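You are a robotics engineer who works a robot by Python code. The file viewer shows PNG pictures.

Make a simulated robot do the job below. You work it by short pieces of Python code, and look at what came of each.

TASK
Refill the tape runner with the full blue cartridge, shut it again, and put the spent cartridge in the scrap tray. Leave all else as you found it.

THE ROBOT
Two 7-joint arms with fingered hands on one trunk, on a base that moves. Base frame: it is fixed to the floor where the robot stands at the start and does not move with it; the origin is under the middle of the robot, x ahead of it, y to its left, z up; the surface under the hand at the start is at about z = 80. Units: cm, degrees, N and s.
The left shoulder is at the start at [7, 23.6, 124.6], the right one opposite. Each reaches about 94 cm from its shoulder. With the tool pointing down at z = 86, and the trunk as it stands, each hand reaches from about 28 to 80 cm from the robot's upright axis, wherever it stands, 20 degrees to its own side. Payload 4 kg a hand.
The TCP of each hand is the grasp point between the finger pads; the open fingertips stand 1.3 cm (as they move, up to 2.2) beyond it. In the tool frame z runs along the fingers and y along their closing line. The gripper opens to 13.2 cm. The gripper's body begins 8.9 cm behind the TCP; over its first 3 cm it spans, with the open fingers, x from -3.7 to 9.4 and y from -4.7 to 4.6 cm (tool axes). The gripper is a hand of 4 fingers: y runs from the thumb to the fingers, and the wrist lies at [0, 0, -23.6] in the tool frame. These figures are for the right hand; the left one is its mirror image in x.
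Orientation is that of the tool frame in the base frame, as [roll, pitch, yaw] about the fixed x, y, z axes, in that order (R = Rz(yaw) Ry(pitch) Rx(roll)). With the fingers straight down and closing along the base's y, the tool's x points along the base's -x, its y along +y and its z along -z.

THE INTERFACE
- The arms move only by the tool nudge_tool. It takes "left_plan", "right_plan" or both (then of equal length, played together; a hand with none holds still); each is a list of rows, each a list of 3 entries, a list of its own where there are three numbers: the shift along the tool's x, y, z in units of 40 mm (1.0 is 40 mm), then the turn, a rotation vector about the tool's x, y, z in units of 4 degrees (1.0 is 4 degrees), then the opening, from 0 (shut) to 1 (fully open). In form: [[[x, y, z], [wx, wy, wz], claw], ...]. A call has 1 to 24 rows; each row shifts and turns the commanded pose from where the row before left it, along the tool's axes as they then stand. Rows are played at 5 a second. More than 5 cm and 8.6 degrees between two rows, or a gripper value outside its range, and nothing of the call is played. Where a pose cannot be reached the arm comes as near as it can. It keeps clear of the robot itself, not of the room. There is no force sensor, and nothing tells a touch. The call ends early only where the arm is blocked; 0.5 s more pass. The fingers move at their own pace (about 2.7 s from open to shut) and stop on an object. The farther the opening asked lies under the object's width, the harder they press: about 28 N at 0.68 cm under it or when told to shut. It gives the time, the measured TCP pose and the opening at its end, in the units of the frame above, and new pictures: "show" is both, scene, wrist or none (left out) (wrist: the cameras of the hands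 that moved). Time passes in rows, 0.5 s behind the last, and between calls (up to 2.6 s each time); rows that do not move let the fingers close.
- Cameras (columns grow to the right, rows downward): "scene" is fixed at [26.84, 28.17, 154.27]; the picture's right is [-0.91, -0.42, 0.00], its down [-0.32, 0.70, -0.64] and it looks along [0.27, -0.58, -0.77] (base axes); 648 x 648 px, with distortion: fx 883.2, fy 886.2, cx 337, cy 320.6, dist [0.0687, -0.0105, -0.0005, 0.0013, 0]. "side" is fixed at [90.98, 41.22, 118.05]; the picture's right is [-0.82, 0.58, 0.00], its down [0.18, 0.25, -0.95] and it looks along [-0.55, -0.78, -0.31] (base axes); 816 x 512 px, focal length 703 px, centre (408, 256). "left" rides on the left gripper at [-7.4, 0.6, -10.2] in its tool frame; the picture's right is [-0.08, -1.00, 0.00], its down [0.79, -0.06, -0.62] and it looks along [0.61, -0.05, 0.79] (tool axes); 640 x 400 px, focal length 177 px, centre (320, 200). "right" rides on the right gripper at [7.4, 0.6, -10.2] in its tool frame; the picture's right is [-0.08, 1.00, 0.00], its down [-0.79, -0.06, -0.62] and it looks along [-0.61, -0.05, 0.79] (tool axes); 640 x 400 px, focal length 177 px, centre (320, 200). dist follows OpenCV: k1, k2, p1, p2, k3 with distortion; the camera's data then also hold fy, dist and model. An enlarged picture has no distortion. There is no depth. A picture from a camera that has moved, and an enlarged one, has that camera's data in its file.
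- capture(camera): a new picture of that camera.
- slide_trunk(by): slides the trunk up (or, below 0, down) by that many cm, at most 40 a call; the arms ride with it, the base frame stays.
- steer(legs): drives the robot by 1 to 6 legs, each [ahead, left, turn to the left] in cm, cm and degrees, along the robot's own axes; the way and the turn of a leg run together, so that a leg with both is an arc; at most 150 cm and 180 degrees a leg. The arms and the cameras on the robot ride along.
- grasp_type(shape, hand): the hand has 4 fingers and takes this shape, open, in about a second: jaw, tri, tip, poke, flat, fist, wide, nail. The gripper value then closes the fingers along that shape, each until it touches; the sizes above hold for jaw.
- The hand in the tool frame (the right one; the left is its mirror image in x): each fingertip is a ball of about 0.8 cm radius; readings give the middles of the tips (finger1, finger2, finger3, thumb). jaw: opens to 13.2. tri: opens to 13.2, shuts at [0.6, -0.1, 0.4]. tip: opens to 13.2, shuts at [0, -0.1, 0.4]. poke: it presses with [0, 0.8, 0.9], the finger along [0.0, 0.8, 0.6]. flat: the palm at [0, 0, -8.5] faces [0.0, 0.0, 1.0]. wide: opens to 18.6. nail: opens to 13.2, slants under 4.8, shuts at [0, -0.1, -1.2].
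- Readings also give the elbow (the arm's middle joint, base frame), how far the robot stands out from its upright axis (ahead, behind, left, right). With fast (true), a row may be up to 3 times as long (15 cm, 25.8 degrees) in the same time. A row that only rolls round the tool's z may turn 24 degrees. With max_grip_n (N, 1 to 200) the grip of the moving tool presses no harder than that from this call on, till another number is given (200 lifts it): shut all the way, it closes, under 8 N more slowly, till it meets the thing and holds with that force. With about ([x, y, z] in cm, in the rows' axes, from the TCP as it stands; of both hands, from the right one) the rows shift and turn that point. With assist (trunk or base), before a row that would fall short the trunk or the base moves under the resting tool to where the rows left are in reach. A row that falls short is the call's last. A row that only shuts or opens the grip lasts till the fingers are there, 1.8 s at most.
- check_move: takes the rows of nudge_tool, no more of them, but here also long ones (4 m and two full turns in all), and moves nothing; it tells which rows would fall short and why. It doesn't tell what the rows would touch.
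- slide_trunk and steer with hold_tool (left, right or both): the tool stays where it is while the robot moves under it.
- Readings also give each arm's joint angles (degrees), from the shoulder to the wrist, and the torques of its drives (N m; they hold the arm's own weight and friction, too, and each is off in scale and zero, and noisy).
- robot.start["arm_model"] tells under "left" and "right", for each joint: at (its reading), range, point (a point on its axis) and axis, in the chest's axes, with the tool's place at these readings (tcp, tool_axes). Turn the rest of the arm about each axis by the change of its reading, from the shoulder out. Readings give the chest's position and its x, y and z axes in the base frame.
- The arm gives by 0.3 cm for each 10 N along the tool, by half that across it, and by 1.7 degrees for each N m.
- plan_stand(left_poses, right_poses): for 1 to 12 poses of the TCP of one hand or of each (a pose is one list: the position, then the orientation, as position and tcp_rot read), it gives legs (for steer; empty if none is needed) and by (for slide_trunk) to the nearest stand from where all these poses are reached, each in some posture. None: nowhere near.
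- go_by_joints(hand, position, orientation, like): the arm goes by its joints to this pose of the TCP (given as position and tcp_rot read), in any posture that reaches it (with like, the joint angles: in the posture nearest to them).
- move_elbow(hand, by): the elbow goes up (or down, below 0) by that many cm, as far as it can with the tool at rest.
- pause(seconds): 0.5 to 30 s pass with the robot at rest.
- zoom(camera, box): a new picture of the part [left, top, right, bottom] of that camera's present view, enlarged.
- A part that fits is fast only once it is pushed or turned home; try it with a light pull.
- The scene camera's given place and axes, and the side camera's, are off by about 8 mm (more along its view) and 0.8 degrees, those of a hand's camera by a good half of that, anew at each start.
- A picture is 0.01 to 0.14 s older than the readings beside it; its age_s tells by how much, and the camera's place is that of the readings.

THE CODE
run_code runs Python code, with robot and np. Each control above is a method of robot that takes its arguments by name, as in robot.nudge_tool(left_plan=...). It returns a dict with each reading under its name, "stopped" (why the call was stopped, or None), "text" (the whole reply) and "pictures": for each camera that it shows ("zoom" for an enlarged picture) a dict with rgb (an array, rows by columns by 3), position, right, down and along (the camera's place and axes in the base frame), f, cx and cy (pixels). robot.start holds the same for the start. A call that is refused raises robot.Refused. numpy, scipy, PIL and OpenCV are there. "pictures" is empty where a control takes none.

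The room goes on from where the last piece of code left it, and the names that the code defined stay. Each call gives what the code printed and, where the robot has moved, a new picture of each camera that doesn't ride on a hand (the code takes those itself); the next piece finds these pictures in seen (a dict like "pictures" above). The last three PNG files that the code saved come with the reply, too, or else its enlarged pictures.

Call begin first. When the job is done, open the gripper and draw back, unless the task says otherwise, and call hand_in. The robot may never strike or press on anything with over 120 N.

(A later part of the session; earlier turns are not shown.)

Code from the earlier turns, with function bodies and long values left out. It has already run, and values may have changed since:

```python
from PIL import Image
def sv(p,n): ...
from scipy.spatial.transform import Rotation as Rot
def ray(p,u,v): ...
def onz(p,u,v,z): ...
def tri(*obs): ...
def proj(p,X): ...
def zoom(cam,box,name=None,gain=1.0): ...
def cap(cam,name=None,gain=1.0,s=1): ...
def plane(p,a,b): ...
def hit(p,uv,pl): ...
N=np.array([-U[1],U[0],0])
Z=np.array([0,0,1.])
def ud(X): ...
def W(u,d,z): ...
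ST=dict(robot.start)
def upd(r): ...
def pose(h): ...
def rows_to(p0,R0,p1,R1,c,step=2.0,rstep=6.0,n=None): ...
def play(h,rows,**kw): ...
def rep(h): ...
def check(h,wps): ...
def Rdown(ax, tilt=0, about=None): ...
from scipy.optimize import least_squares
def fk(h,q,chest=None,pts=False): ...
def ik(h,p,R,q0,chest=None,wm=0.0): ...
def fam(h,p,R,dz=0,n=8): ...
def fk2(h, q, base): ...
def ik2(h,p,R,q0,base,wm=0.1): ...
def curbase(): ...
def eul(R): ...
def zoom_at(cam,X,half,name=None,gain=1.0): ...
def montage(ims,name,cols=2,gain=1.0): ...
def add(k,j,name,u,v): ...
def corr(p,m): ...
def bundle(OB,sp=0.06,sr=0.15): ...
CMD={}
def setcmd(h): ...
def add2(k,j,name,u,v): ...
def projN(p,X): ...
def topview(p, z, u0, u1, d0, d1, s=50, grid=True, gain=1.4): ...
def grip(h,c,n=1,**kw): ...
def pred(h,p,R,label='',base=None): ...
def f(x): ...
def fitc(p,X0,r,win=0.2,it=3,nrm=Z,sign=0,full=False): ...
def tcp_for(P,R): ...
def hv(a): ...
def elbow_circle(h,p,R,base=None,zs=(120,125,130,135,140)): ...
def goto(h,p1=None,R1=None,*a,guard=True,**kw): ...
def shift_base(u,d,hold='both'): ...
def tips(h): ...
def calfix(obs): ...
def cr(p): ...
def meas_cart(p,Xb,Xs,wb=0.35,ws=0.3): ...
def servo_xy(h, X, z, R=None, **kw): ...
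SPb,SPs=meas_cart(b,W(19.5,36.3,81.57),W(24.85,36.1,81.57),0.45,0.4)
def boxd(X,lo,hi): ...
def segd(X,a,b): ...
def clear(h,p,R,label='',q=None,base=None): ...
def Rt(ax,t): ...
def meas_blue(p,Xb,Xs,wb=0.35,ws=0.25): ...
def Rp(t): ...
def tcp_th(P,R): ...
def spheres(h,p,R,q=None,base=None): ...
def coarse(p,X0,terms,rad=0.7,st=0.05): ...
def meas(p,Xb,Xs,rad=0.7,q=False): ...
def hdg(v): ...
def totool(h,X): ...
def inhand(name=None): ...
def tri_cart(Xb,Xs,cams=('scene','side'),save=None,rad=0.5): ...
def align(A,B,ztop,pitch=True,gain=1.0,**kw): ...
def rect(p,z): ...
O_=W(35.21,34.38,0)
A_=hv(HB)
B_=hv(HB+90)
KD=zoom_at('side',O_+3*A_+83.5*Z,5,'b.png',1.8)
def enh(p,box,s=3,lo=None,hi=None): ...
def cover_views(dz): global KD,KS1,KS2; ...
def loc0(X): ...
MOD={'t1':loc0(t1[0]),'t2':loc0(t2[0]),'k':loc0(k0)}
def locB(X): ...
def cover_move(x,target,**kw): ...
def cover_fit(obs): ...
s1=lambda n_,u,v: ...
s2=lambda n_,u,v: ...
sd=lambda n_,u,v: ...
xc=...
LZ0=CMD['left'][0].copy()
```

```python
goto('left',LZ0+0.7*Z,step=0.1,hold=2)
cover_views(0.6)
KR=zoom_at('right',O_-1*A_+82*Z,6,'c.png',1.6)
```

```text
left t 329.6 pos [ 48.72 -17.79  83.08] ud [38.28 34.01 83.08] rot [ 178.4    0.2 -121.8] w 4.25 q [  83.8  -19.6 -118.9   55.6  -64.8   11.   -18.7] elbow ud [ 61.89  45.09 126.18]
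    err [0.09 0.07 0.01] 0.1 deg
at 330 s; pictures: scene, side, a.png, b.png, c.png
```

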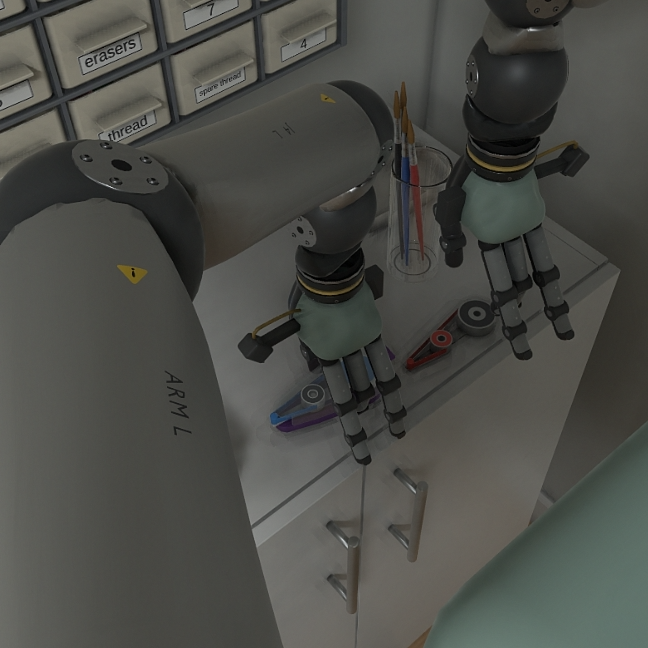

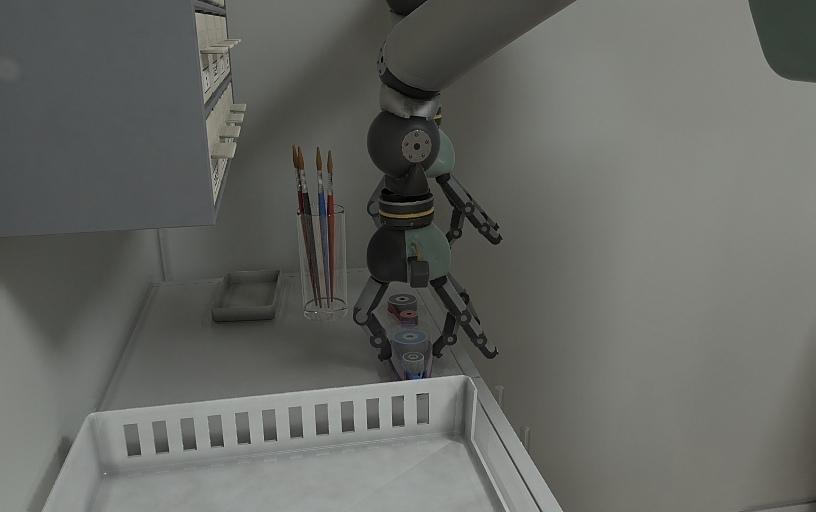

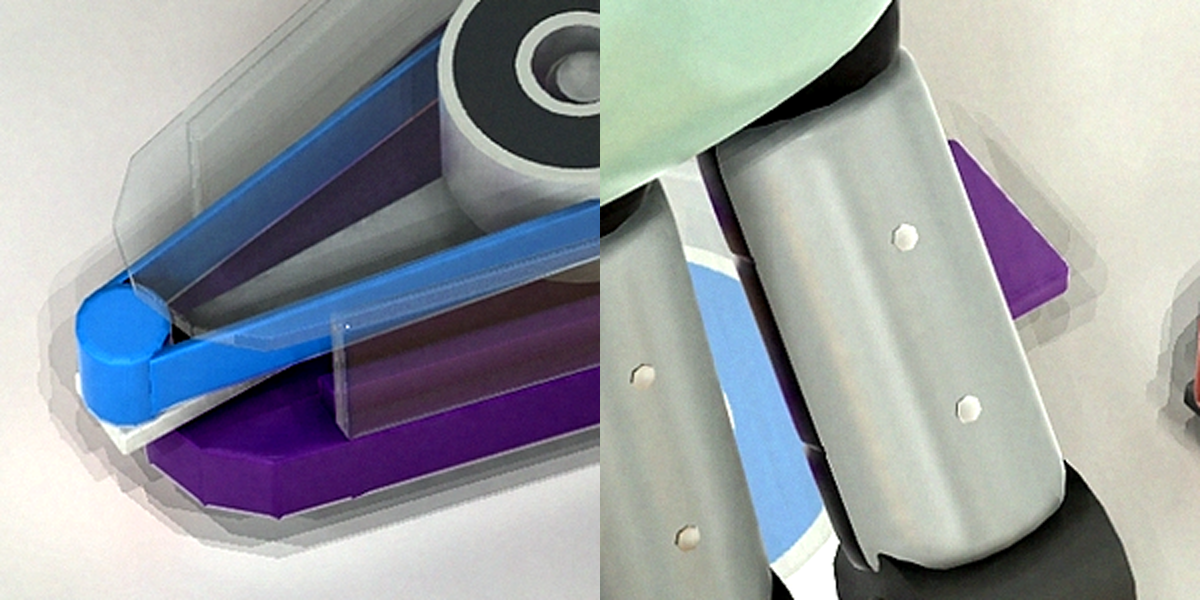

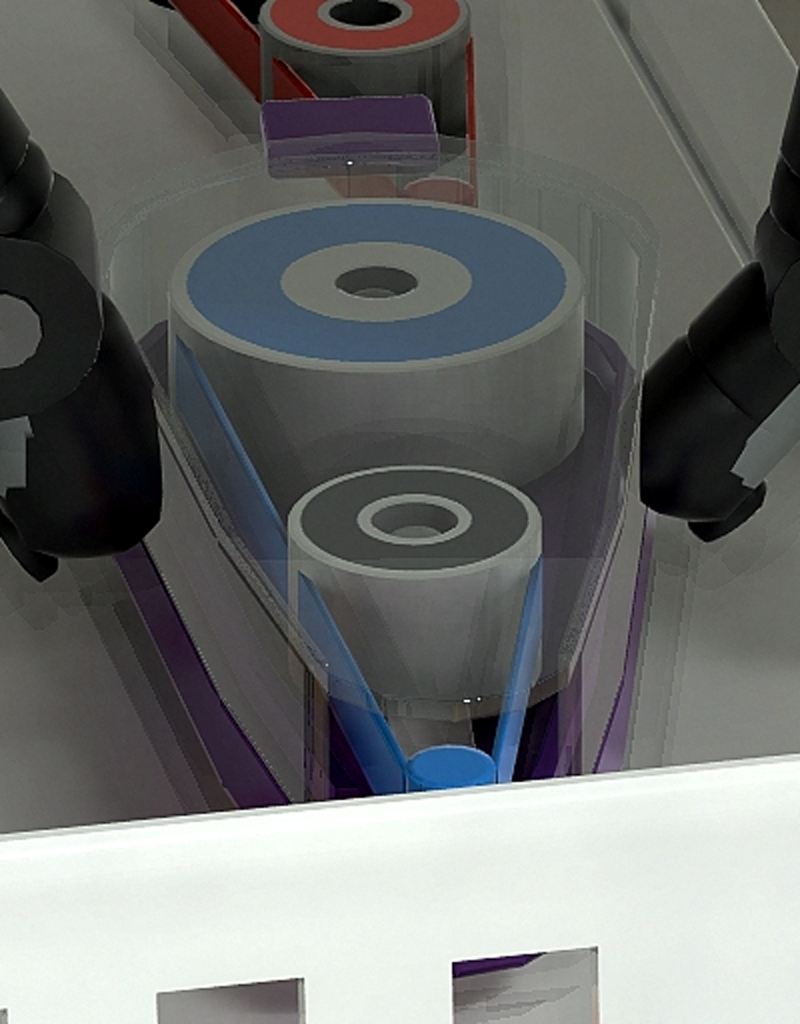

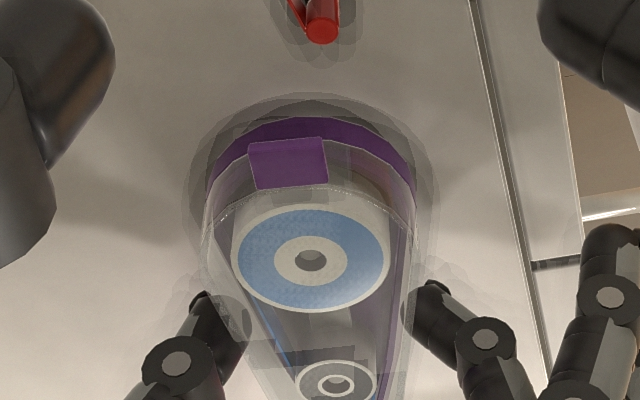

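```python
pc,Rc=CMD['left'];dR=Rot.from_euler('z',5.8,degrees=True).as_matrix();O2=W(35.5,32.3,0)
pt=O2+dR@(pc-O_);Rn=dR@Rc
check('left',[(pt,Rn),(pt-0.85*Z,Rn)])
goto('left',pt,Rn,step=0.4,rstep=1.2,q=True)
goto('left',pt-0.8*Z,step=0.12,hold=1)
grip('left',0.5,3)
goto('left',CMD['left'][0]+4*Z,step=0.8,q=True)
goto('left',W(48,35,94),step=1.5,q=True)
goto('left',W(70,42,100),Rdown(225),step=2.5)
s_=zoom('scene',[245,320,395,450],'a.png',1.5);d_=zoom('side',[340,310,460,410],'b.png',1.5)
A,B=tri_cart(W(35.5,32.3,82.47),W(40.85,32.17,82.47))
```

```text
every row is in reach
left fingertips at the last pose, as now bent (base frame): [[43.8, -12.5, 82.6], [48.0, -17.1, 81.9], [42.5, -17.0, 82.3], [53.3, -19.7, 82.0]]
left t 332.9 pos [ 50.6  -18.34  82.44] ud [38.54 32.07 82.44] rot [ 178.4    0.1 -115.9] w 4.25 q [  82.   -20.8 -119.5   49.1  -64.9   12.4  -17.4] elbow ud [ 61.01  45.3  125.18]
    err [ 0.03 -0.09  0.17] 0.1 deg
left c 0.500 w 6.56 [[-2.23, 10.15, -1.0], [-0.02, 4.08, 0.54], [2.34, 10.11, -0.95], [-0.03, -4.16, 0.29]]
left t 340.9 pos [54.55 14.89 99.94] ud [70.5  41.99 99.94] rot [-179.8   -0.3 -134.9] w 6.57 q [ 112.6   40.2 -117.3  128.6  -69.6    5.7  -25.4] elbow ud [ 96.54  49.74 140.94]
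    err [ 0.5  -0.01 -0.06] 0.4 deg
scene: big [35.59 32.22 82.47] [0.95 1.  ] [1.88 1.  ] small [40.93 32.1  82.47] [1.06 1.  ] len 5.337 hd 64.76
side: big [35.6  32.19 82.47] [0.95 0.99] [1.88 0.96] small [40.92 32.1  82.47] [1.06 0.98] len 5.324 hd 64.97
=> big [35.58 32.2  82.46] [0.01, 0.01] small [40.93 32.1  82.47] [0.01, 0.01] len 5.346 hd 64.90 pitch 0.15
at 341 s; pictures: scene, side, a.png, b.png
```

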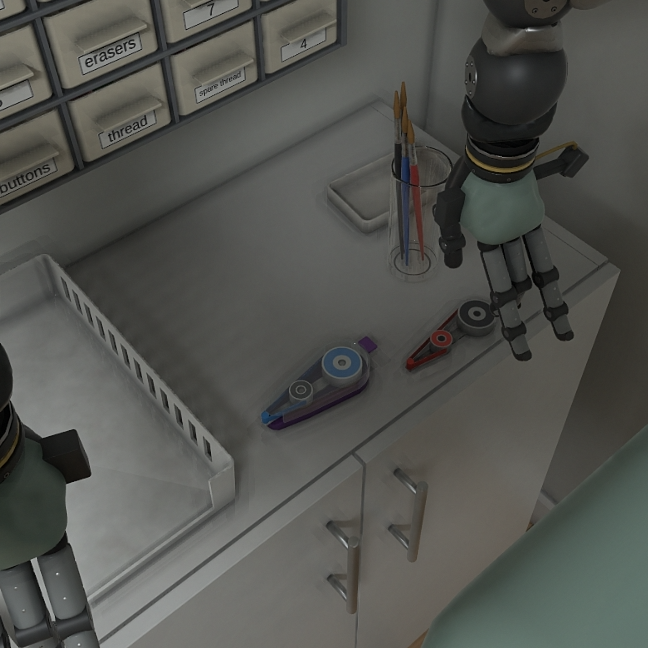

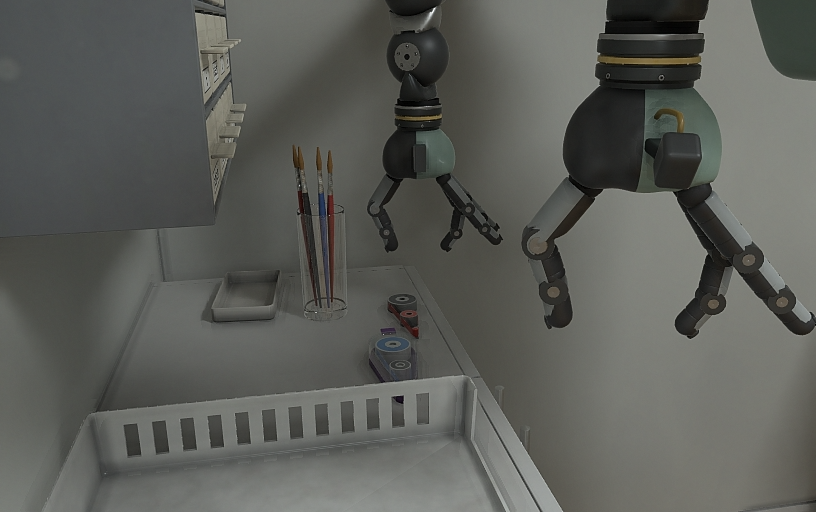

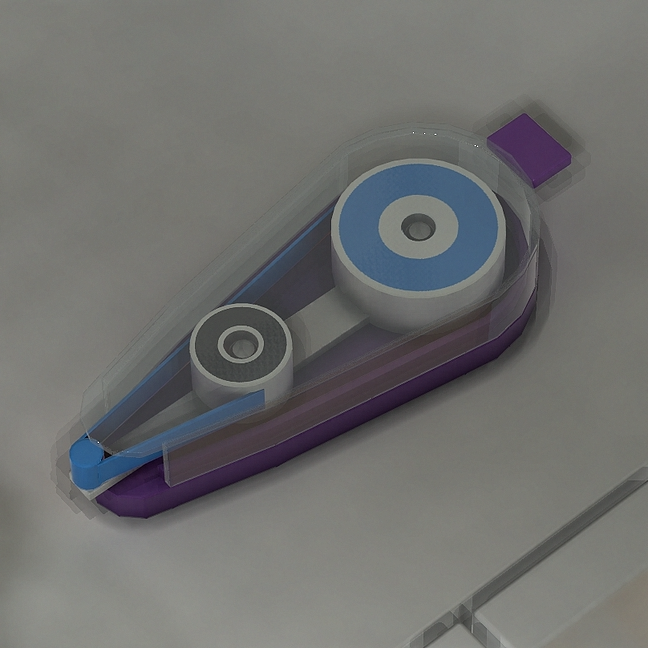

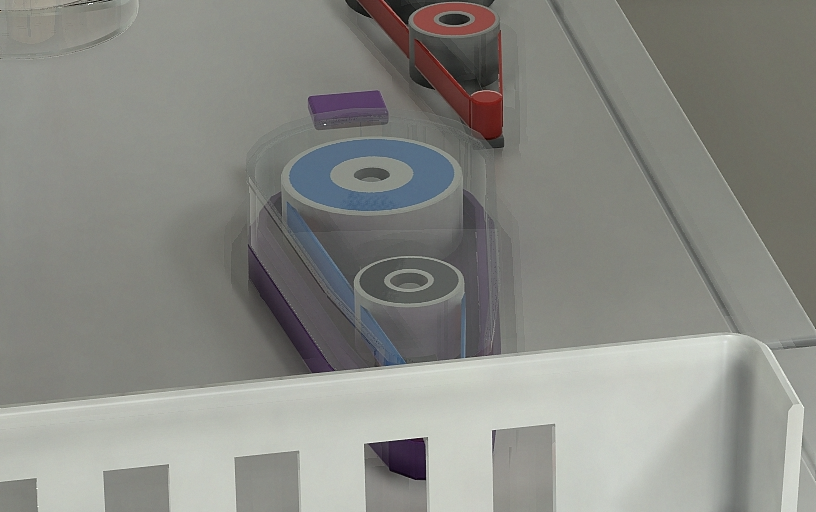

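```python
TS=zoom('scene',[320,125,470,245],'a.png',1.8);TS['cam']='scene'
TD=zoom('side',[190,250,330,335],'b.png',1.8);TD['cam']='side'
TR=zoom_at('right',W(12,15,81),14,'c.png',1.4)
Image.fromarray(topview(cr(TS),82.1,0,24,7,23,35,gain=1.8)).save('c.png')
```

```text
at 341 s; pictures: a.png, b.png, c.png
```

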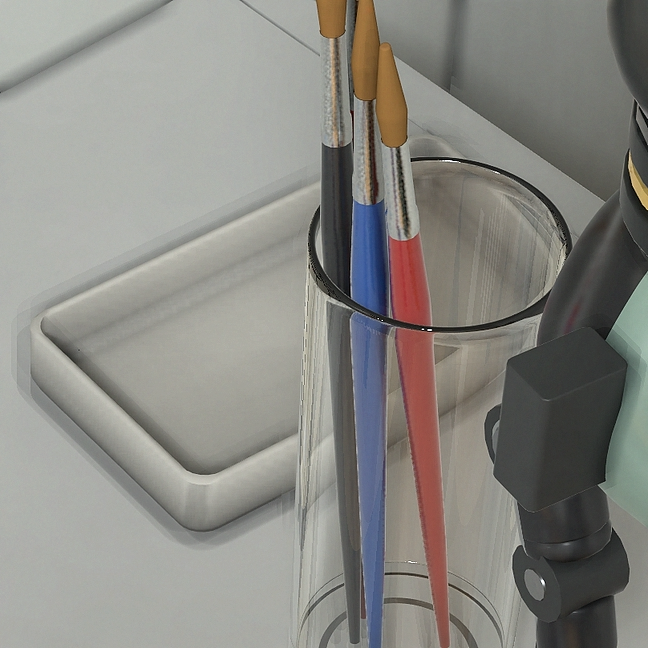

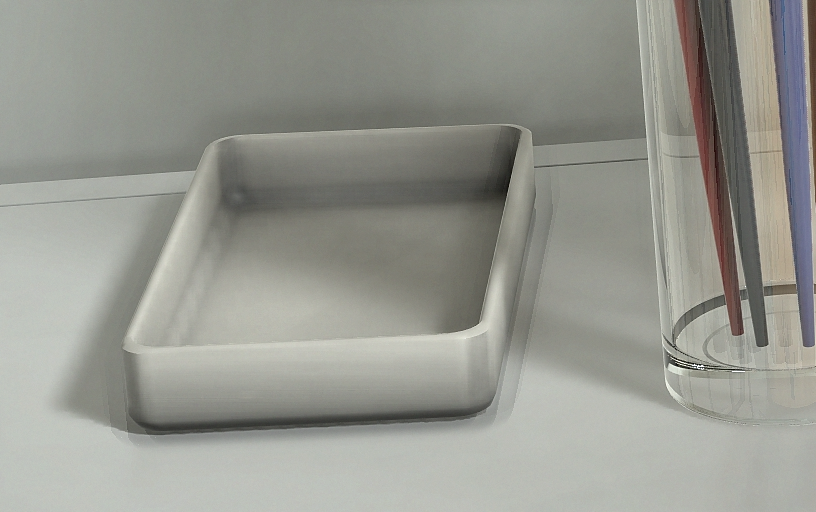

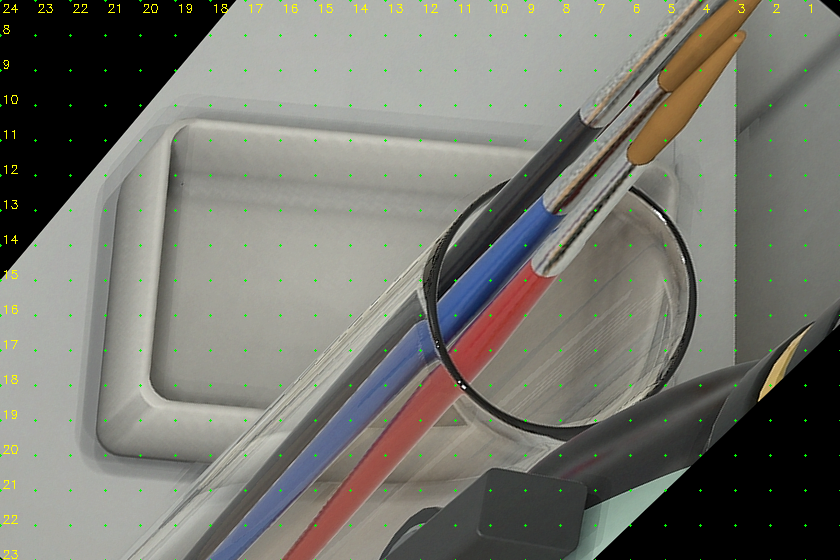

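```python
c_a=tri((cr(TS),35,320),(cr(TD),128,347));c_b=tri((cr(TS),200,478),(cr(TD),484,332));print(ud(c_a[0]),c_a[1],ud(c_b[0]),c_b[1])
zr_=(c_a[0][2]+c_b[0][2])/2
c_c=onz(cr(TD),215,142,zr_);c_d=onz(cr(TD),525,128,zr_);print(ud(c_c),ud(c_d))
TC=(c_a[0]+c_b[0]+c_c+c_d)/4;TH_=hdg(c_a[0]+c_b[0]-c_c-c_d);print('tray centre',ud(TC),TH_)
for nm,ax,off in(('big',TH_+180,-4.0),('small',TH_+180+22,1.35)):
    T=ud(TC+off*hv(TH_));print(nm,T)
    for base in(curbase(),(*W(49,81,0)[:2],-24,130.)):
        print(' base',ud([base[0],base[1],0]))
        for u,d,z in[(21,36.5,100),(21,36.5,110),(14,28,110),(T[0]-2,T[1]+2,110),(T[0]-2,T[1]+1,95),(T[0],T[1],83)]:
            q,e,m=ik2('right',W(u,d,z),Rdown(ax),ST['right_joint angles'],base)
            clear('right',W(u,d,z),Rdown(ax),'  %s e%.1f m%.0f'%(np.round([u,d,z]),e,m),q=q,base=base)
```

```text
[18.94 10.52 82.13] [0.02, 0.02] [19.82 18.48 82.22] [0.08, 0.08]
[ 5.12 11.74 82.18] [ 5.8  19.71 82.18]
tray centre [12.42 15.11 82.18] 60.92288285967796
big [ 8.44 15.47 82.18]
 base [52.73 83.07  0.  ]
  [ 21.  36. 100.] e0.0 m12 [ 117.   55. -126.  115.  -72.    8.  -29.] {'brush': (3.6, 'thumb'), 'wall': (5.8, 'elbow')}
  [ 21.  36. 110.] e0.0 m9 [ 135.   52. -132.  116.  -75.   22.  -28.] {}
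  [ 14  28 110] e0.0 m9 [ 129.   46. -135.   91.  -75.   26.  -48.] {}
  [  6.  17. 110.] e0.0 m2 [ 113.   28. -145.   42.  -76.   46.  -76.] {'cab': (4.3, 'j5'), 'handles': (5.7, 'j5')}
  [ 6. 16. 95.] e0.0 m14 [  93.   27. -132.   31.  -70.   36.  -76.] {'cab': (5.1, 'j5'), 'glass': (5.2, 'sp2')}
  [ 8. 15. 83.] e0.2 m0 [  78.   18. -147.   16.  -47.   50.  -59.] {'cab': (2.5, 'j5'), 'handles': (3.8, 'fore1'), 'brush': (5.4, 'fore1'), 'glass': (3.1, 'sp2')}
 base [49. 81.  0.]
  [ 21.  36. 100.] e0.0 m13 [ 119.   52. -126.  121.  -71.    9.  -20.] {'brush': (3.6, 'thumb'), 'wall': (3.2, 'elbow')}
  [ 21.  36. 110.] e0.0 m10 [ 137.   50. -130.  122.  -74.   24.  -20.] {'wall': (4.3, 'elbow')}
  [ 14  28 110] e0.0 m9 [ 133.   46. -135.   99.  -75.   26.  -40.] {'wall': (5.5, 'elbow')}
  [  6.  17. 110.] e0.0 m8 [ 120.   33. -139.   59.  -76.   37.  -65.] {'cab': (5.5, 'j5')}
  [ 6. 16. 95.] e0.0 m14 [  99.   36. -125.   53.  -70.   23.  -66.] {'glass': (5.2, 'sp2')}
  [ 8. 15. 83.] e0.0 m18 [  81.   27. -116.   33.  -66.   20.  -72.] {'cab': (5.0, 'j5'), 'brush': (5.9, 'sp2'), 'glass': (3.1, 'sp2')}
small [13.77 14.99 82.18]
 base [52.73 83.07  0.  ]
  [ 21.  36. 100.] e0.0 m12 [ 117.   55. -126.  115.  -72.    8.  -51.] {'brush': (3.4, 'thumb'), 'wall': (5.8, 'elbow')}
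  [ 21.  36. 110.] e0.0 m9 [ 135.   52. -132.  116.  -75.   22.  -50.] {}
  [ 14  28 110] e0.0 m9 [ 129.   46. -135.   91.  -75.   26.  -70.] {}
  [ 12.  17. 110.] e0.0 m7 [ 115.   27. -140.   50.  -75.   42.  -89.] {'cab': (0.0, 'j5'), 'handles': (1.0, 'j5')}
  [12. 16. 95.] e0.0 m14 [  95.   27. -126.   40.  -70.   29.  -91.] {'cab': (0.7, 'j5'), 'handles': (2.3, 'j5'), 'brush': (5.1, 'box'), 'glass': (3.8, 'sp2')}
  [14. 15. 83.] e0.0 m6 [  80.   16. -141.   22.  -52.   43.  -81.] {'cab': (-2.2, 'j5'), 'handles': (-0.8, 'j5'), 'brush': (4.3, 'sp4'), 'glass': (1.7, 'sp2')}
 base [49. 81.  0.]
  [ 21.  36. 100.] e0.0 m13 [ 119.   52. -126.  121.  -71.    9.  -42.] {'brush': (3.4, 'thumb'), 'wall': (3.2, 'elbow')}
  [ 21.  36. 110.] e0.0 m10 [ 137.   50. -130.  122.  -74.   24.  -42.] {'wall': (4.3, 'elbow')}
  [ 14  28 110] e0.0 m9 [ 133.   46. -135.   99.  -75.   26.  -62.] {'wall': (5.5, 'elbow')}
  [ 12.  17. 110.] e0.0 m10 [ 121.   30. -137.   64.  -74.   37.  -79.] {'cab': (1.0, 'j5'), 'handles': (1.9, 'j5')}
  [12. 16. 95.] e0.0 m14 [ 100.   33. -124.   58.  -70.   22.  -80.] {'cab': (1.7, 'j5'), 'handles': (3.3, 'j5'), 'brush': (5.1, 'box'), 'glass': (3.8, 'sp2')}
  [14. 15. 83.] e0.0 m18 [  82.   25. -115.   39.  -66.   17.  -88.] {'cab': (0.1, 'j5'), 'handles': (1.8, 'j5'), 'brush': (4.3, 'sp4'), 'glass': (1.7, 'sp2')}
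at 341 s; pictures: none, as the robot has not moved
```

```python
goto('right',W(19.5,36.4,86),Rdown(244.9),c=0.41,step=1.2,hold=1)
p=cr(zoom_at('right',W(22,36.4,81.5),10));SPb,SPs=meas(p,SPb,SPs)
servo_xy('right',SPb,82.05,Rdown(hdg(SPs-SPb)+180),step=0.6,hold=1)
p=cr(zoom_at('right',W(21.5,36.4,81.5),9));SPb,SPs=meas(p,SPb,SPs);e=totool('right',SPb);print(e)
if abs(e[0])>0.2 or abs(e[1]+0.08)>0.25:
    servo_xy('right',SPb,82.05,step=0.15,hold=1)
    p=cr(zoom_at('right',W(21.5,36.4,81.5),9));SPb,SPs=meas(p,SPb,SPs);print(totool('right',SPb))
grip('right',0.0,5,max_grip_n=12)
goto('right',CMD['right'][0]+1.0*Z,step=0.25,q=True)
goto('right',W(21,37,88),step=1,hold=1)
p,a,b=inhand('a.png')
```

```text
right t 342.5 pos [ 38.79 -33.75  85.92] ud [19.66 36.58 85.92] rot [ 179.8    0.  -115.1] w 5.42 q [  94.8   54.4 -123.2  105.1  -61.    -4.7  -40.4] elbow ud [  2.39  54.02 131.6 ]
    err [ 0.16  0.18 -0.08] 0.2 deg
big [19.54 36.38 81.57] [0.94 1.  ] [1.87 1.  ] small [24.82 36.3  81.57] [1.05 0.97] len 5.275 hd 65.00
right t 344.3 pos [ 38.87 -34.03  82.17] ud [19.43 36.4  82.17] rot [ 179.9    0.  -115.1] w 5.42 q [  89.9   52.5 -123.8  101.   -56.7   -6.3  -42.5] elbow ud [  3.14  52.93 129.46]
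    err [0.05 0.11 0.12] 0.1 deg
big [19.67 36.32 81.57] [0.95 1.  ] [1.89 0.98] small [25.   36.23 81.57] [1.05 0.97] len 5.332 hd 64.94
[-0.24 -0.07  0.6 ]
right t 345.3 pos [ 39.01 -33.78  82.15] ud [19.72 36.37 82.15] rot [ 179.9   -0.1 -115.1] w 5.42 q [  89.7   52.2 -123.6  101.   -56.7   -6.4  -42.2] elbow ud [  3.14  52.85 129.24]
    err [0.1  0.08 0.1 ] 0.2 deg
big [19.56 36.32 81.57] [0.95 1.  ] [1.87 0.99] small [24.86 36.22 81.57] [1.05 0.99] len 5.298 hd 64.90
[ 0.16 -0.06  0.58]
right c 0.000 w 3.58 [[2.28, 8.53, 0.17], [-0.01, 2.4, 0.53], [-2.29, 8.02, 0.32], [-0.01, -2.8, 0.28]]
right t 350.6 pos [ 39.04 -32.17  88.  ] ud [21.2 37.  88. ] rot [ 179.9   -0.1 -115.1] w 2.72 q [  95.9   54.6 -120.5  108.7  -64.5   -4.8  -37.1] elbow ud [  2.32  54.04 131.93]
    err [ 0.2 -0.   0. ] 0.2 deg
big [20.73 36.29 87.53] [0.94 0.34] [1.89 0.42] small [26.92 36.34 87.52] [1.12 0.4 ] len 6.190 hd 66.35
   tool [ 0.46 -0.71  0.47] [-5.73 -0.56  0.47]
at 351 s; pictures: scene, side, a.png
```

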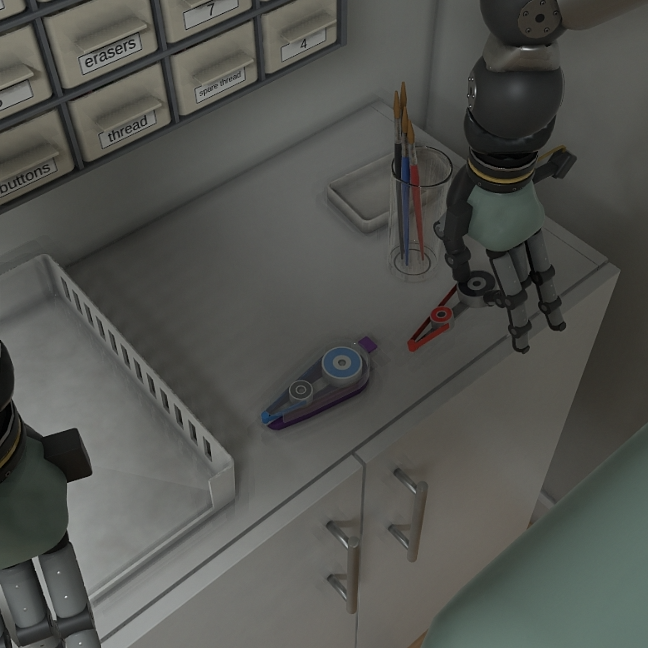

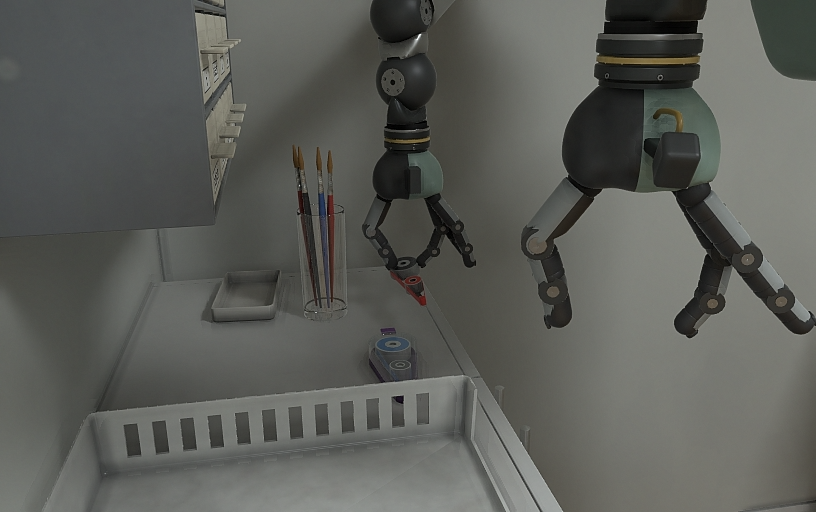

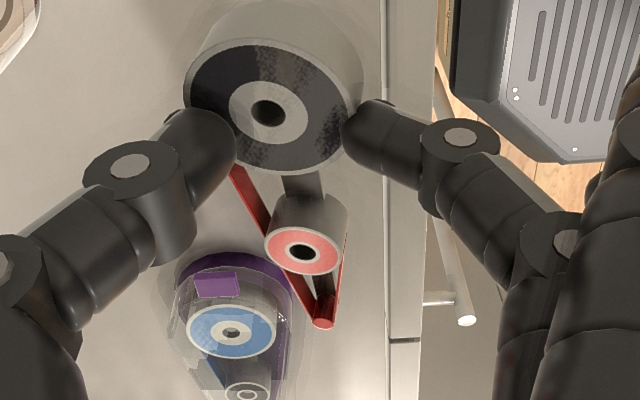

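```python
goto('right',W(21,35.6,84),step=0.9,q=True);print(ST['right_gripper_width'])
goto('right',W(21,35.5,82.9),step=0.3);print(ST['right_gripper_width'])
a=zoom_at('right',W(22,36,81.5),10,'a.png',1.4);z=zoom_at('side',W(22,36,82),7,'b.png',1.7)
```

```text
2.72
right t 353.2 pos [ 40.37 -32.76  82.88] ud [21.21 35.54 82.88] rot [ 179.8    0.  -115.1] w 2.72 q [  89.4   50.7 -121.1  100.7  -58.9   -6.1  -40.7] elbow ud [  3.89  52.48 129.36]
    err [ 0.21  0.04 -0.02] 0.2 deg
2.72
at 353 s; pictures: scene, side, a.png, b.png
```

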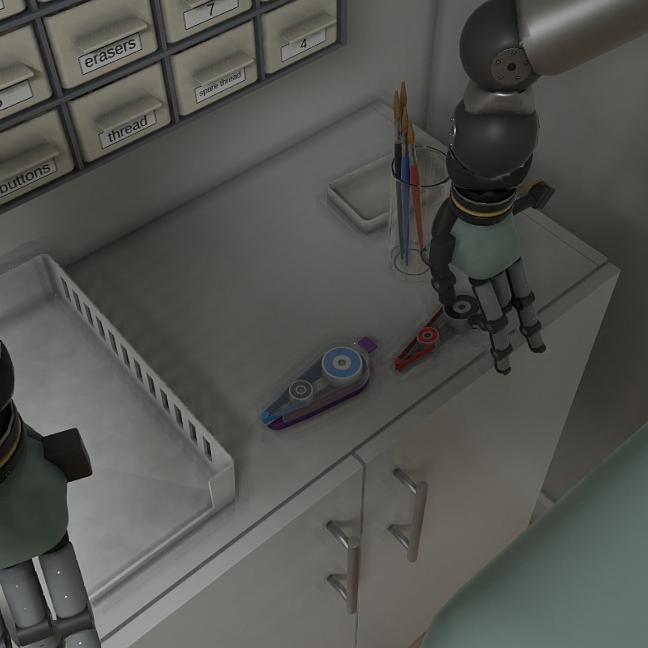

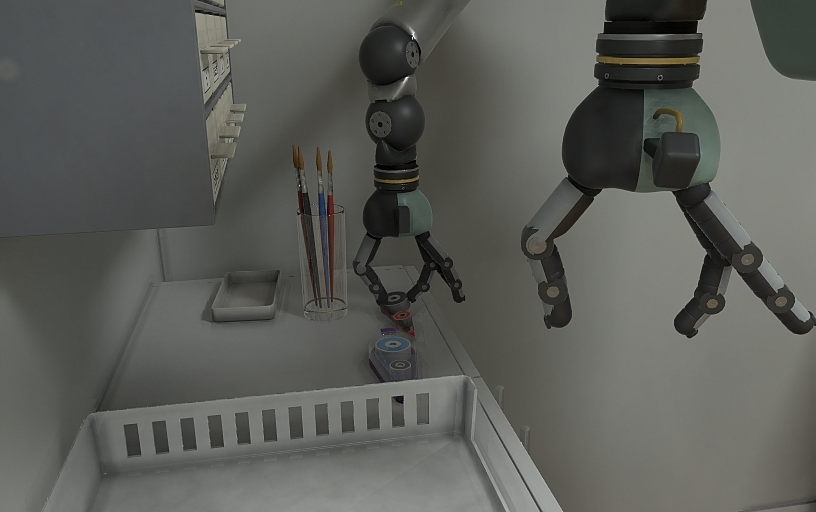

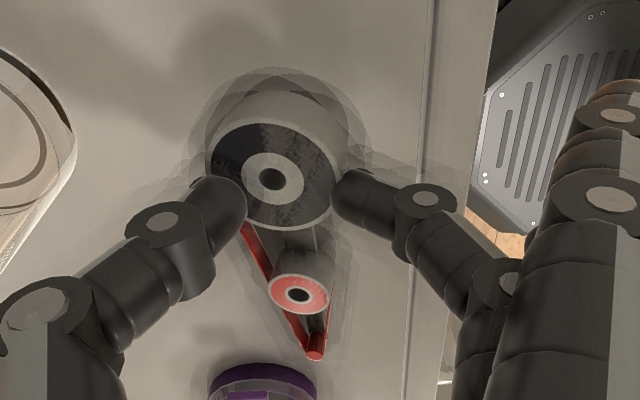

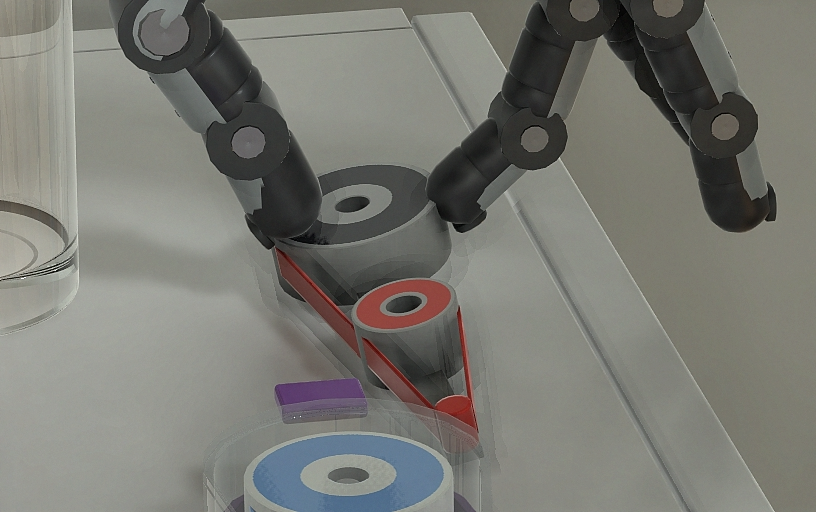

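```python
goto('right',CMD['right'][0]-0.25*Z,step=0.12,q=True)
grip('right',0.43,3)
goto('right',W(20.5,35.8,85.5),step=0.8,hold=1)
p=cr(zoom_at('right',W(22.5,35.5,81.5),10,'a.png',1.4));SPb,SPs=meas(p,W(20.6,35.2,81.57),W(25.9,35.4,81.57),rad=1.2)
```

```text
right c 0.430 w 5.64 [[2.28, 10.18, -1.22], [0.01, 3.61, 0.53], [-2.24, 10.11, -1.03], [0.1, -3.74, 0.27]]
right t 357.2 pos [ 39.88 -33.1   85.58] ud [20.7  35.85 85.58] rot [-180.    0. -115.] w 5.64 q [  92.3   53.2 -120.1  103.7  -62.    -5.3  -40.3] elbow ud [  2.84  53.68 130.74]
    err [0.2  0.05 0.08] 0.0 deg
big [20.49 35.05 81.57] [0.95 0.96] [1.87 1.  ] small [25.78 35.27 81.57] [1.05 0.99] len 5.295 hd 68.32
at 357 s; pictures: scene, side, a.png
```

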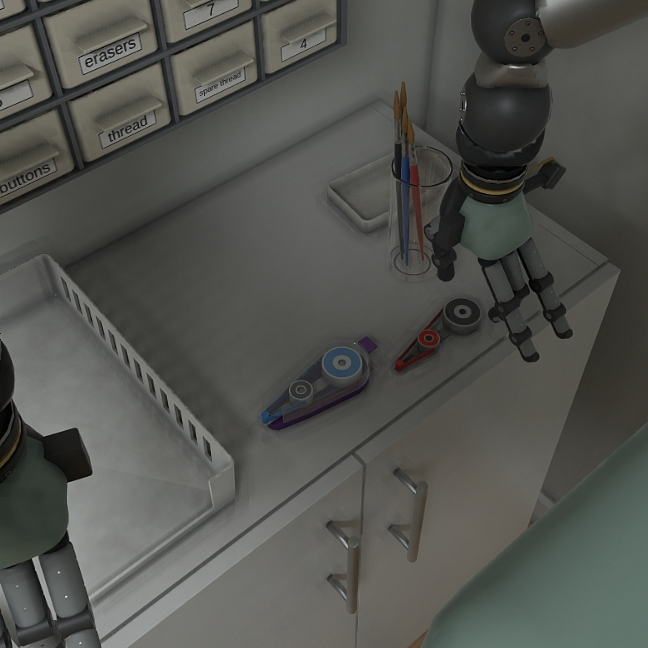

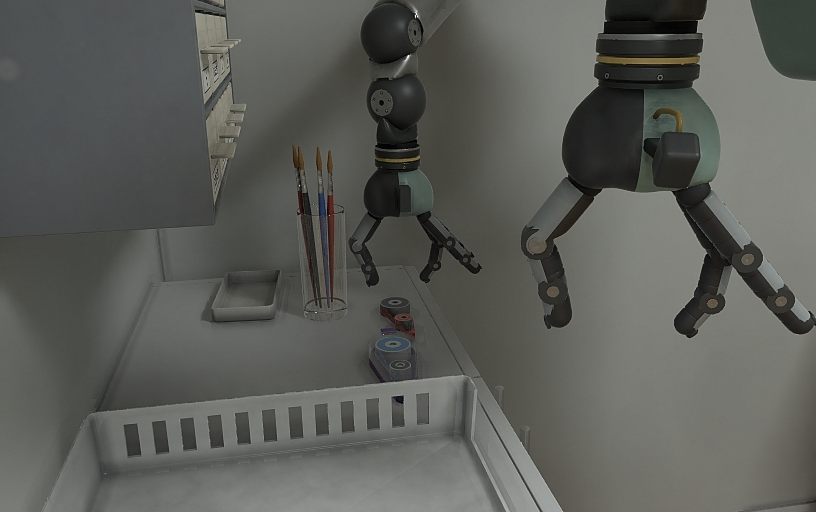

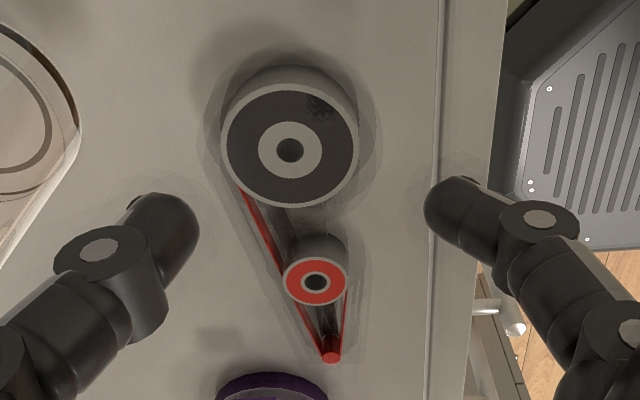

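```python
Rg=Rdown(268)
goto('right',W(20.5,36,85.3),Rg,rstep=5,c=0.40,q=True)
clear('right',tcp_for(SPb,Rg),Rg,'grasp')
servo_xy('right',SPb,83.6,Rg,step=0.6,hold=1)
p=cr(zoom_at('right',W(22,35.2,81.5),9));SPb,SPs=meas(p,SPb,SPs);print(totool('right',SPb))
servo_xy('right',SPb,81.6,step=0.5,hold=1)
p=cr(zoom_at('right',W(22,35.2,81.5),9,'a.png',1.4));SPb,SPs=meas(p,SPb,SPs);print(totool('right',SPb))
z=zoom_at('side',W(21,33,83),7,'b.png',1.7)
```

```text
grasp [  80.   52. -109.   97.  -64.   -9.  -69.] {'brush': (3.5, 'palm'), 'glass': (1.2, 'palm')}
right t 359.8 pos [ 40.56 -33.54  83.65] ud [20.57 35.05 83.65] rot [179.9   0.  -92. ] w 5.13 q [  91.    50.9 -122.2  100.4  -58.8   -5.   -64.2] elbow ud [  3.79  52.34 130.09]
    err [0.06 0.05 0.05] 0.1 deg
big [20.53 35.01 81.57] [0.94 1.  ] [1.86 1.  ] small [25.81 35.22 81.57] [1.04 0.96] len 5.279 hd 68.25
[ 0.05 -0.03  2.08]
right t 361.5 pos [ 40.52 -33.57  81.58] ud [20.53 35.08 81.58] rot [-180.    -0.1  -92. ] w 5.13 q [  88.5   49.9 -122.5   98.3  -56.6   -5.8  -65.2] elbow ud [  4.07  52.03 128.98]
    err [ 0.09  0.05 -0.02] 0.1 deg
big [20.56 34.98 81.57] [0.94 0.99] [1.86 0.99] small [25.82 35.17 81.57] [1.04 0.96] len 5.266 hd 68.08
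[ 0.01 -0.1   0.01]
at 361 s; pictures: scene, side, a.png, b.png
```

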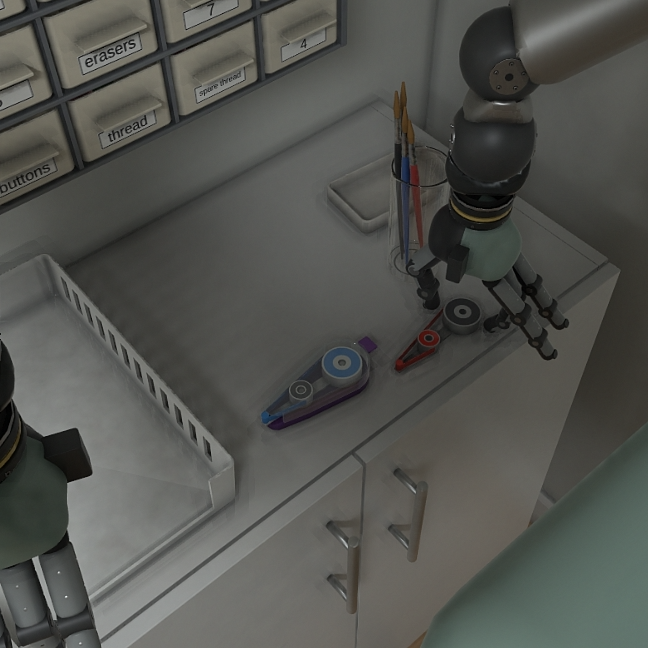

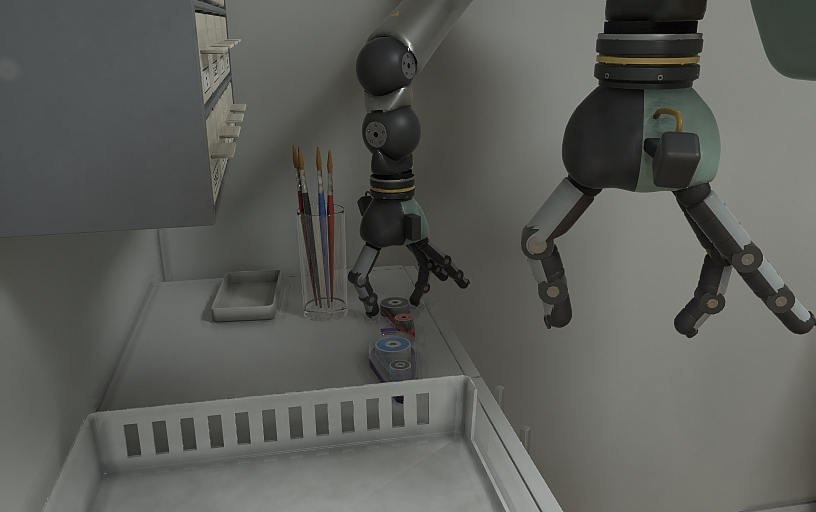

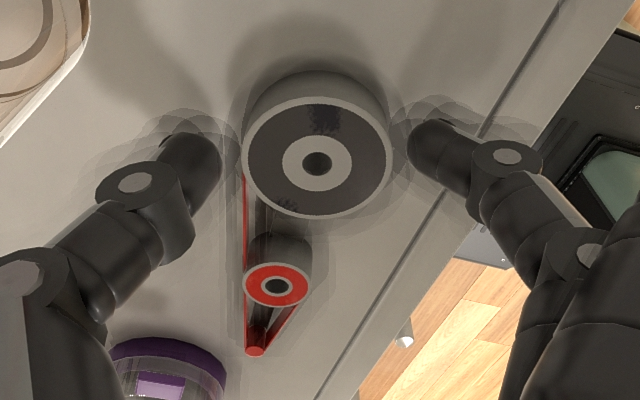

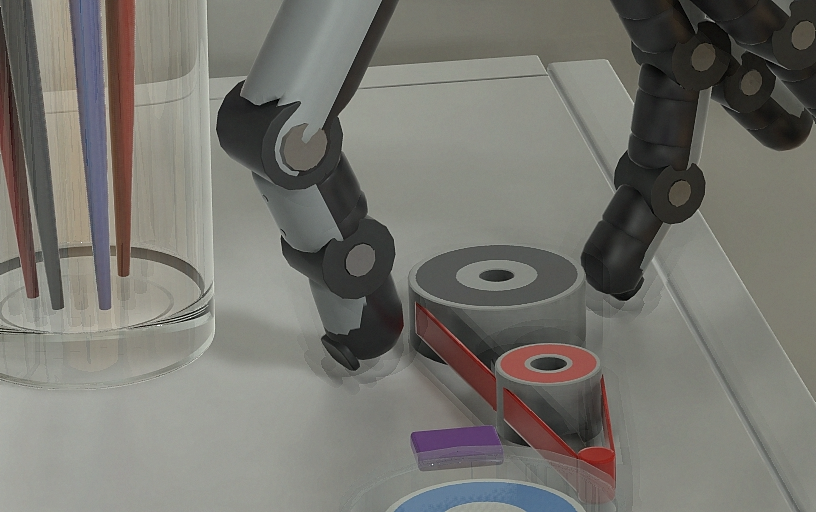

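```python
grip('right',0.0,5,max_grip_n=14)
goto('right',CMD['right'][0]+1.2*Z+0.3*N,step=0.25,hold=1,q=True)
def inhand2(name=None):
    pm,Rm=pose('right');p=cr(zoom_at('right',pm+Rm@[-2,0,0.3],8,name,1.4))
    a,b=meas(p,pm+Rm@[0,-0.1,0.1],pm+Rm@[-5.05,-1.9,0.1]);print('   tool',totool('right',a),totool('right',b),'w',ST['right_gripper_width']);return p,a,b
inhand2();upd(robot.pause(seconds=2));inhand2()
goto('right',W(21,37,87),step=0.8,hold=1)
p,a,b=inhand2('a.png');z=zoom_at('side',W(23,37,86),7,'b.png',1.7)
```

```text
right c 0.000 w 3.61 [[2.34, 8.09, 0.19], [0.06, 2.55, 0.53], [-2.46, 8.4, 0.17], [-0.03, -2.7, 0.32]]
big [20.6  35.49 82.75] [0.95 0.99] [1.89 0.96] small [25.91 35.78 82.74] [1.05 0.96] len 5.322 hd 69.07
   tool [-0.16  0.07  0.1 ] [-5.19 -1.65  0.1 ] w 3.61
big [20.59 35.49 82.73] [0.95 0.99] [1.89 0.93] small [25.9  35.78 82.72] [1.05 0.97] len 5.316 hd 69.04
   tool [-0.15  0.07  0.1 ] [-5.18 -1.66  0.1 ] w 3.61
right t 368.7 pos [ 38.88 -32.21  86.99] ud [21.1  37.13 86.99] rot [-180.    -0.1  -92. ] w 3.61 q [  94.8   54.8 -119.9  108.5  -64.3   -5.6  -60.4] elbow ud [  2.27  54.37 131.28]
    err [ 0.1   0.13 -0.01] 0.1 deg
big [21.01 37.1  86.89] [0.94 0.99] [1.86 0.93] small [26.24 37.38 86.88] [1.03 0.88] len 5.233 hd 69.02
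   tool [0.09 0.01 0.1 ] [-4.86 -1.69  0.1 ] w 3.61
at 369 s; pictures: scene, side, a.png, b.png
```

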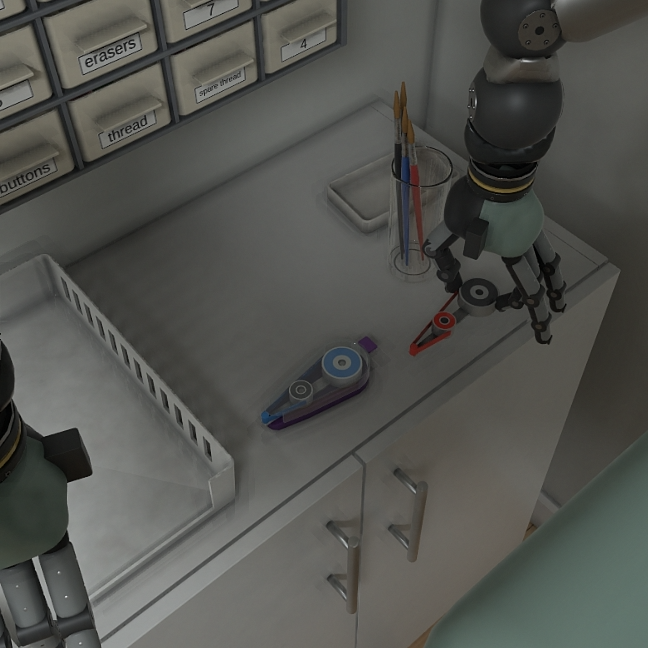

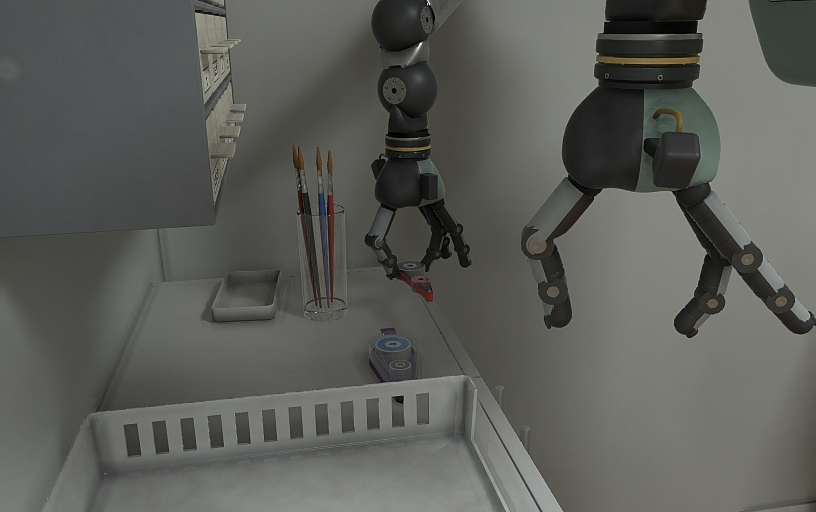

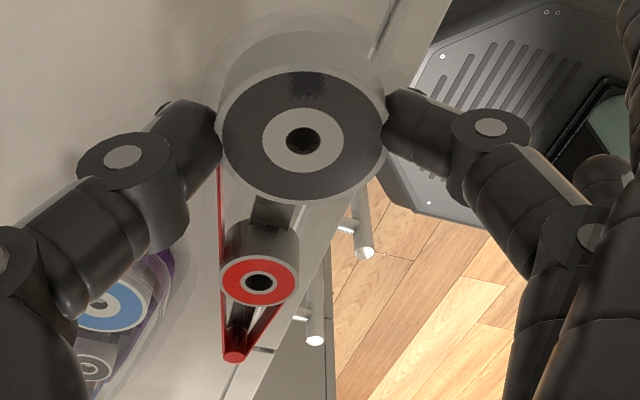

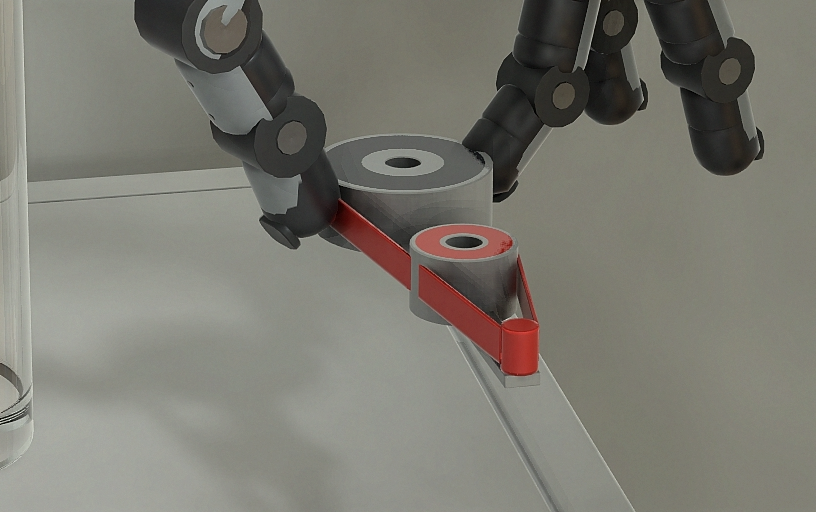

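```python
RT_=Rdown(268-(69.0-TH_))
for p_ in[W(21,37,100),W(21,36.5,110),W(13,27,110)]:
    clear('right',p_,Rg,np.round(ud(p_)))
goto('right',W(21.5,37,100),step=1.5,q=True);clear('right',*pose('right'),'now',q=ST['right_joint angles'])
goto('right',W(21,36,110),RT_,step=1.5);clear('right',*pose('right'),'now',q=ST['right_joint angles'])
goto('right',W(12,26,110),step=1.2);clear('right',*pose('right'),'now',q=ST['right_joint angles'])
p,a,b=inhand2('a.png')
```

```text
[ 21.  37. 100.] [ 118.   55. -126.  116.  -72.    9.  -55.] {'brush': (4.0, 'thumb'), 'wall': (5.6, 'elbow')}
[ 21.  36. 110.] [ 136.   51. -133.  116.  -75.   23.  -56.] {}
[ 13.  27. 110.] [ 129.   45. -136.   87.  -76.   27.  -78.] {}
now [ 115.   57. -121.  117.  -75.    8.  -54.] {'brush': (4.2, 'thumb'), 'wall': (5.2, 'elbow')}
right t 373.0 pos [ 39.84 -32.7  110.16] ud [ 21.04  36.05 110.16] rot [ 179.9    0.1 -100.2] w 3.61 q [ 133.5   52.7 -127.5  114.6  -78.7   22.1  -48.4] elbow ud [  3.14  58.56 145.23]
    err [0.04 0.05 0.16] 0.2 deg
now [ 134.   53. -128.  115.  -79.   22.  -48.] {}
right t 375.9 pos [ 45.57 -45.06 110.  ] ud [ 12.09  25.79 110.  ] rot [-179.9   -0.1 -100. ] w 3.65 q [ 127.9   45.2 -134.6   83.7  -77.3   26.9  -72.9] elbow ud [  6.06  54.41 144.81]
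    err [ 0.09 -0.21  0.  ] 0.2 deg
now [ 128.   45. -135.   84.  -77.   27.  -73.] {}
big [ 12.21  25.98 109.9 ] [0.95 1.  ] [1.89 0.94] small [ 17.49  25.54 109.89] [1.05 0.9 ] len 5.301 hd 61.14
   tool [-0.16  0.16  0.1 ] [-5.18 -1.55  0.1 ] w 3.65
at 376 s; pictures: scene, side, a.png
```

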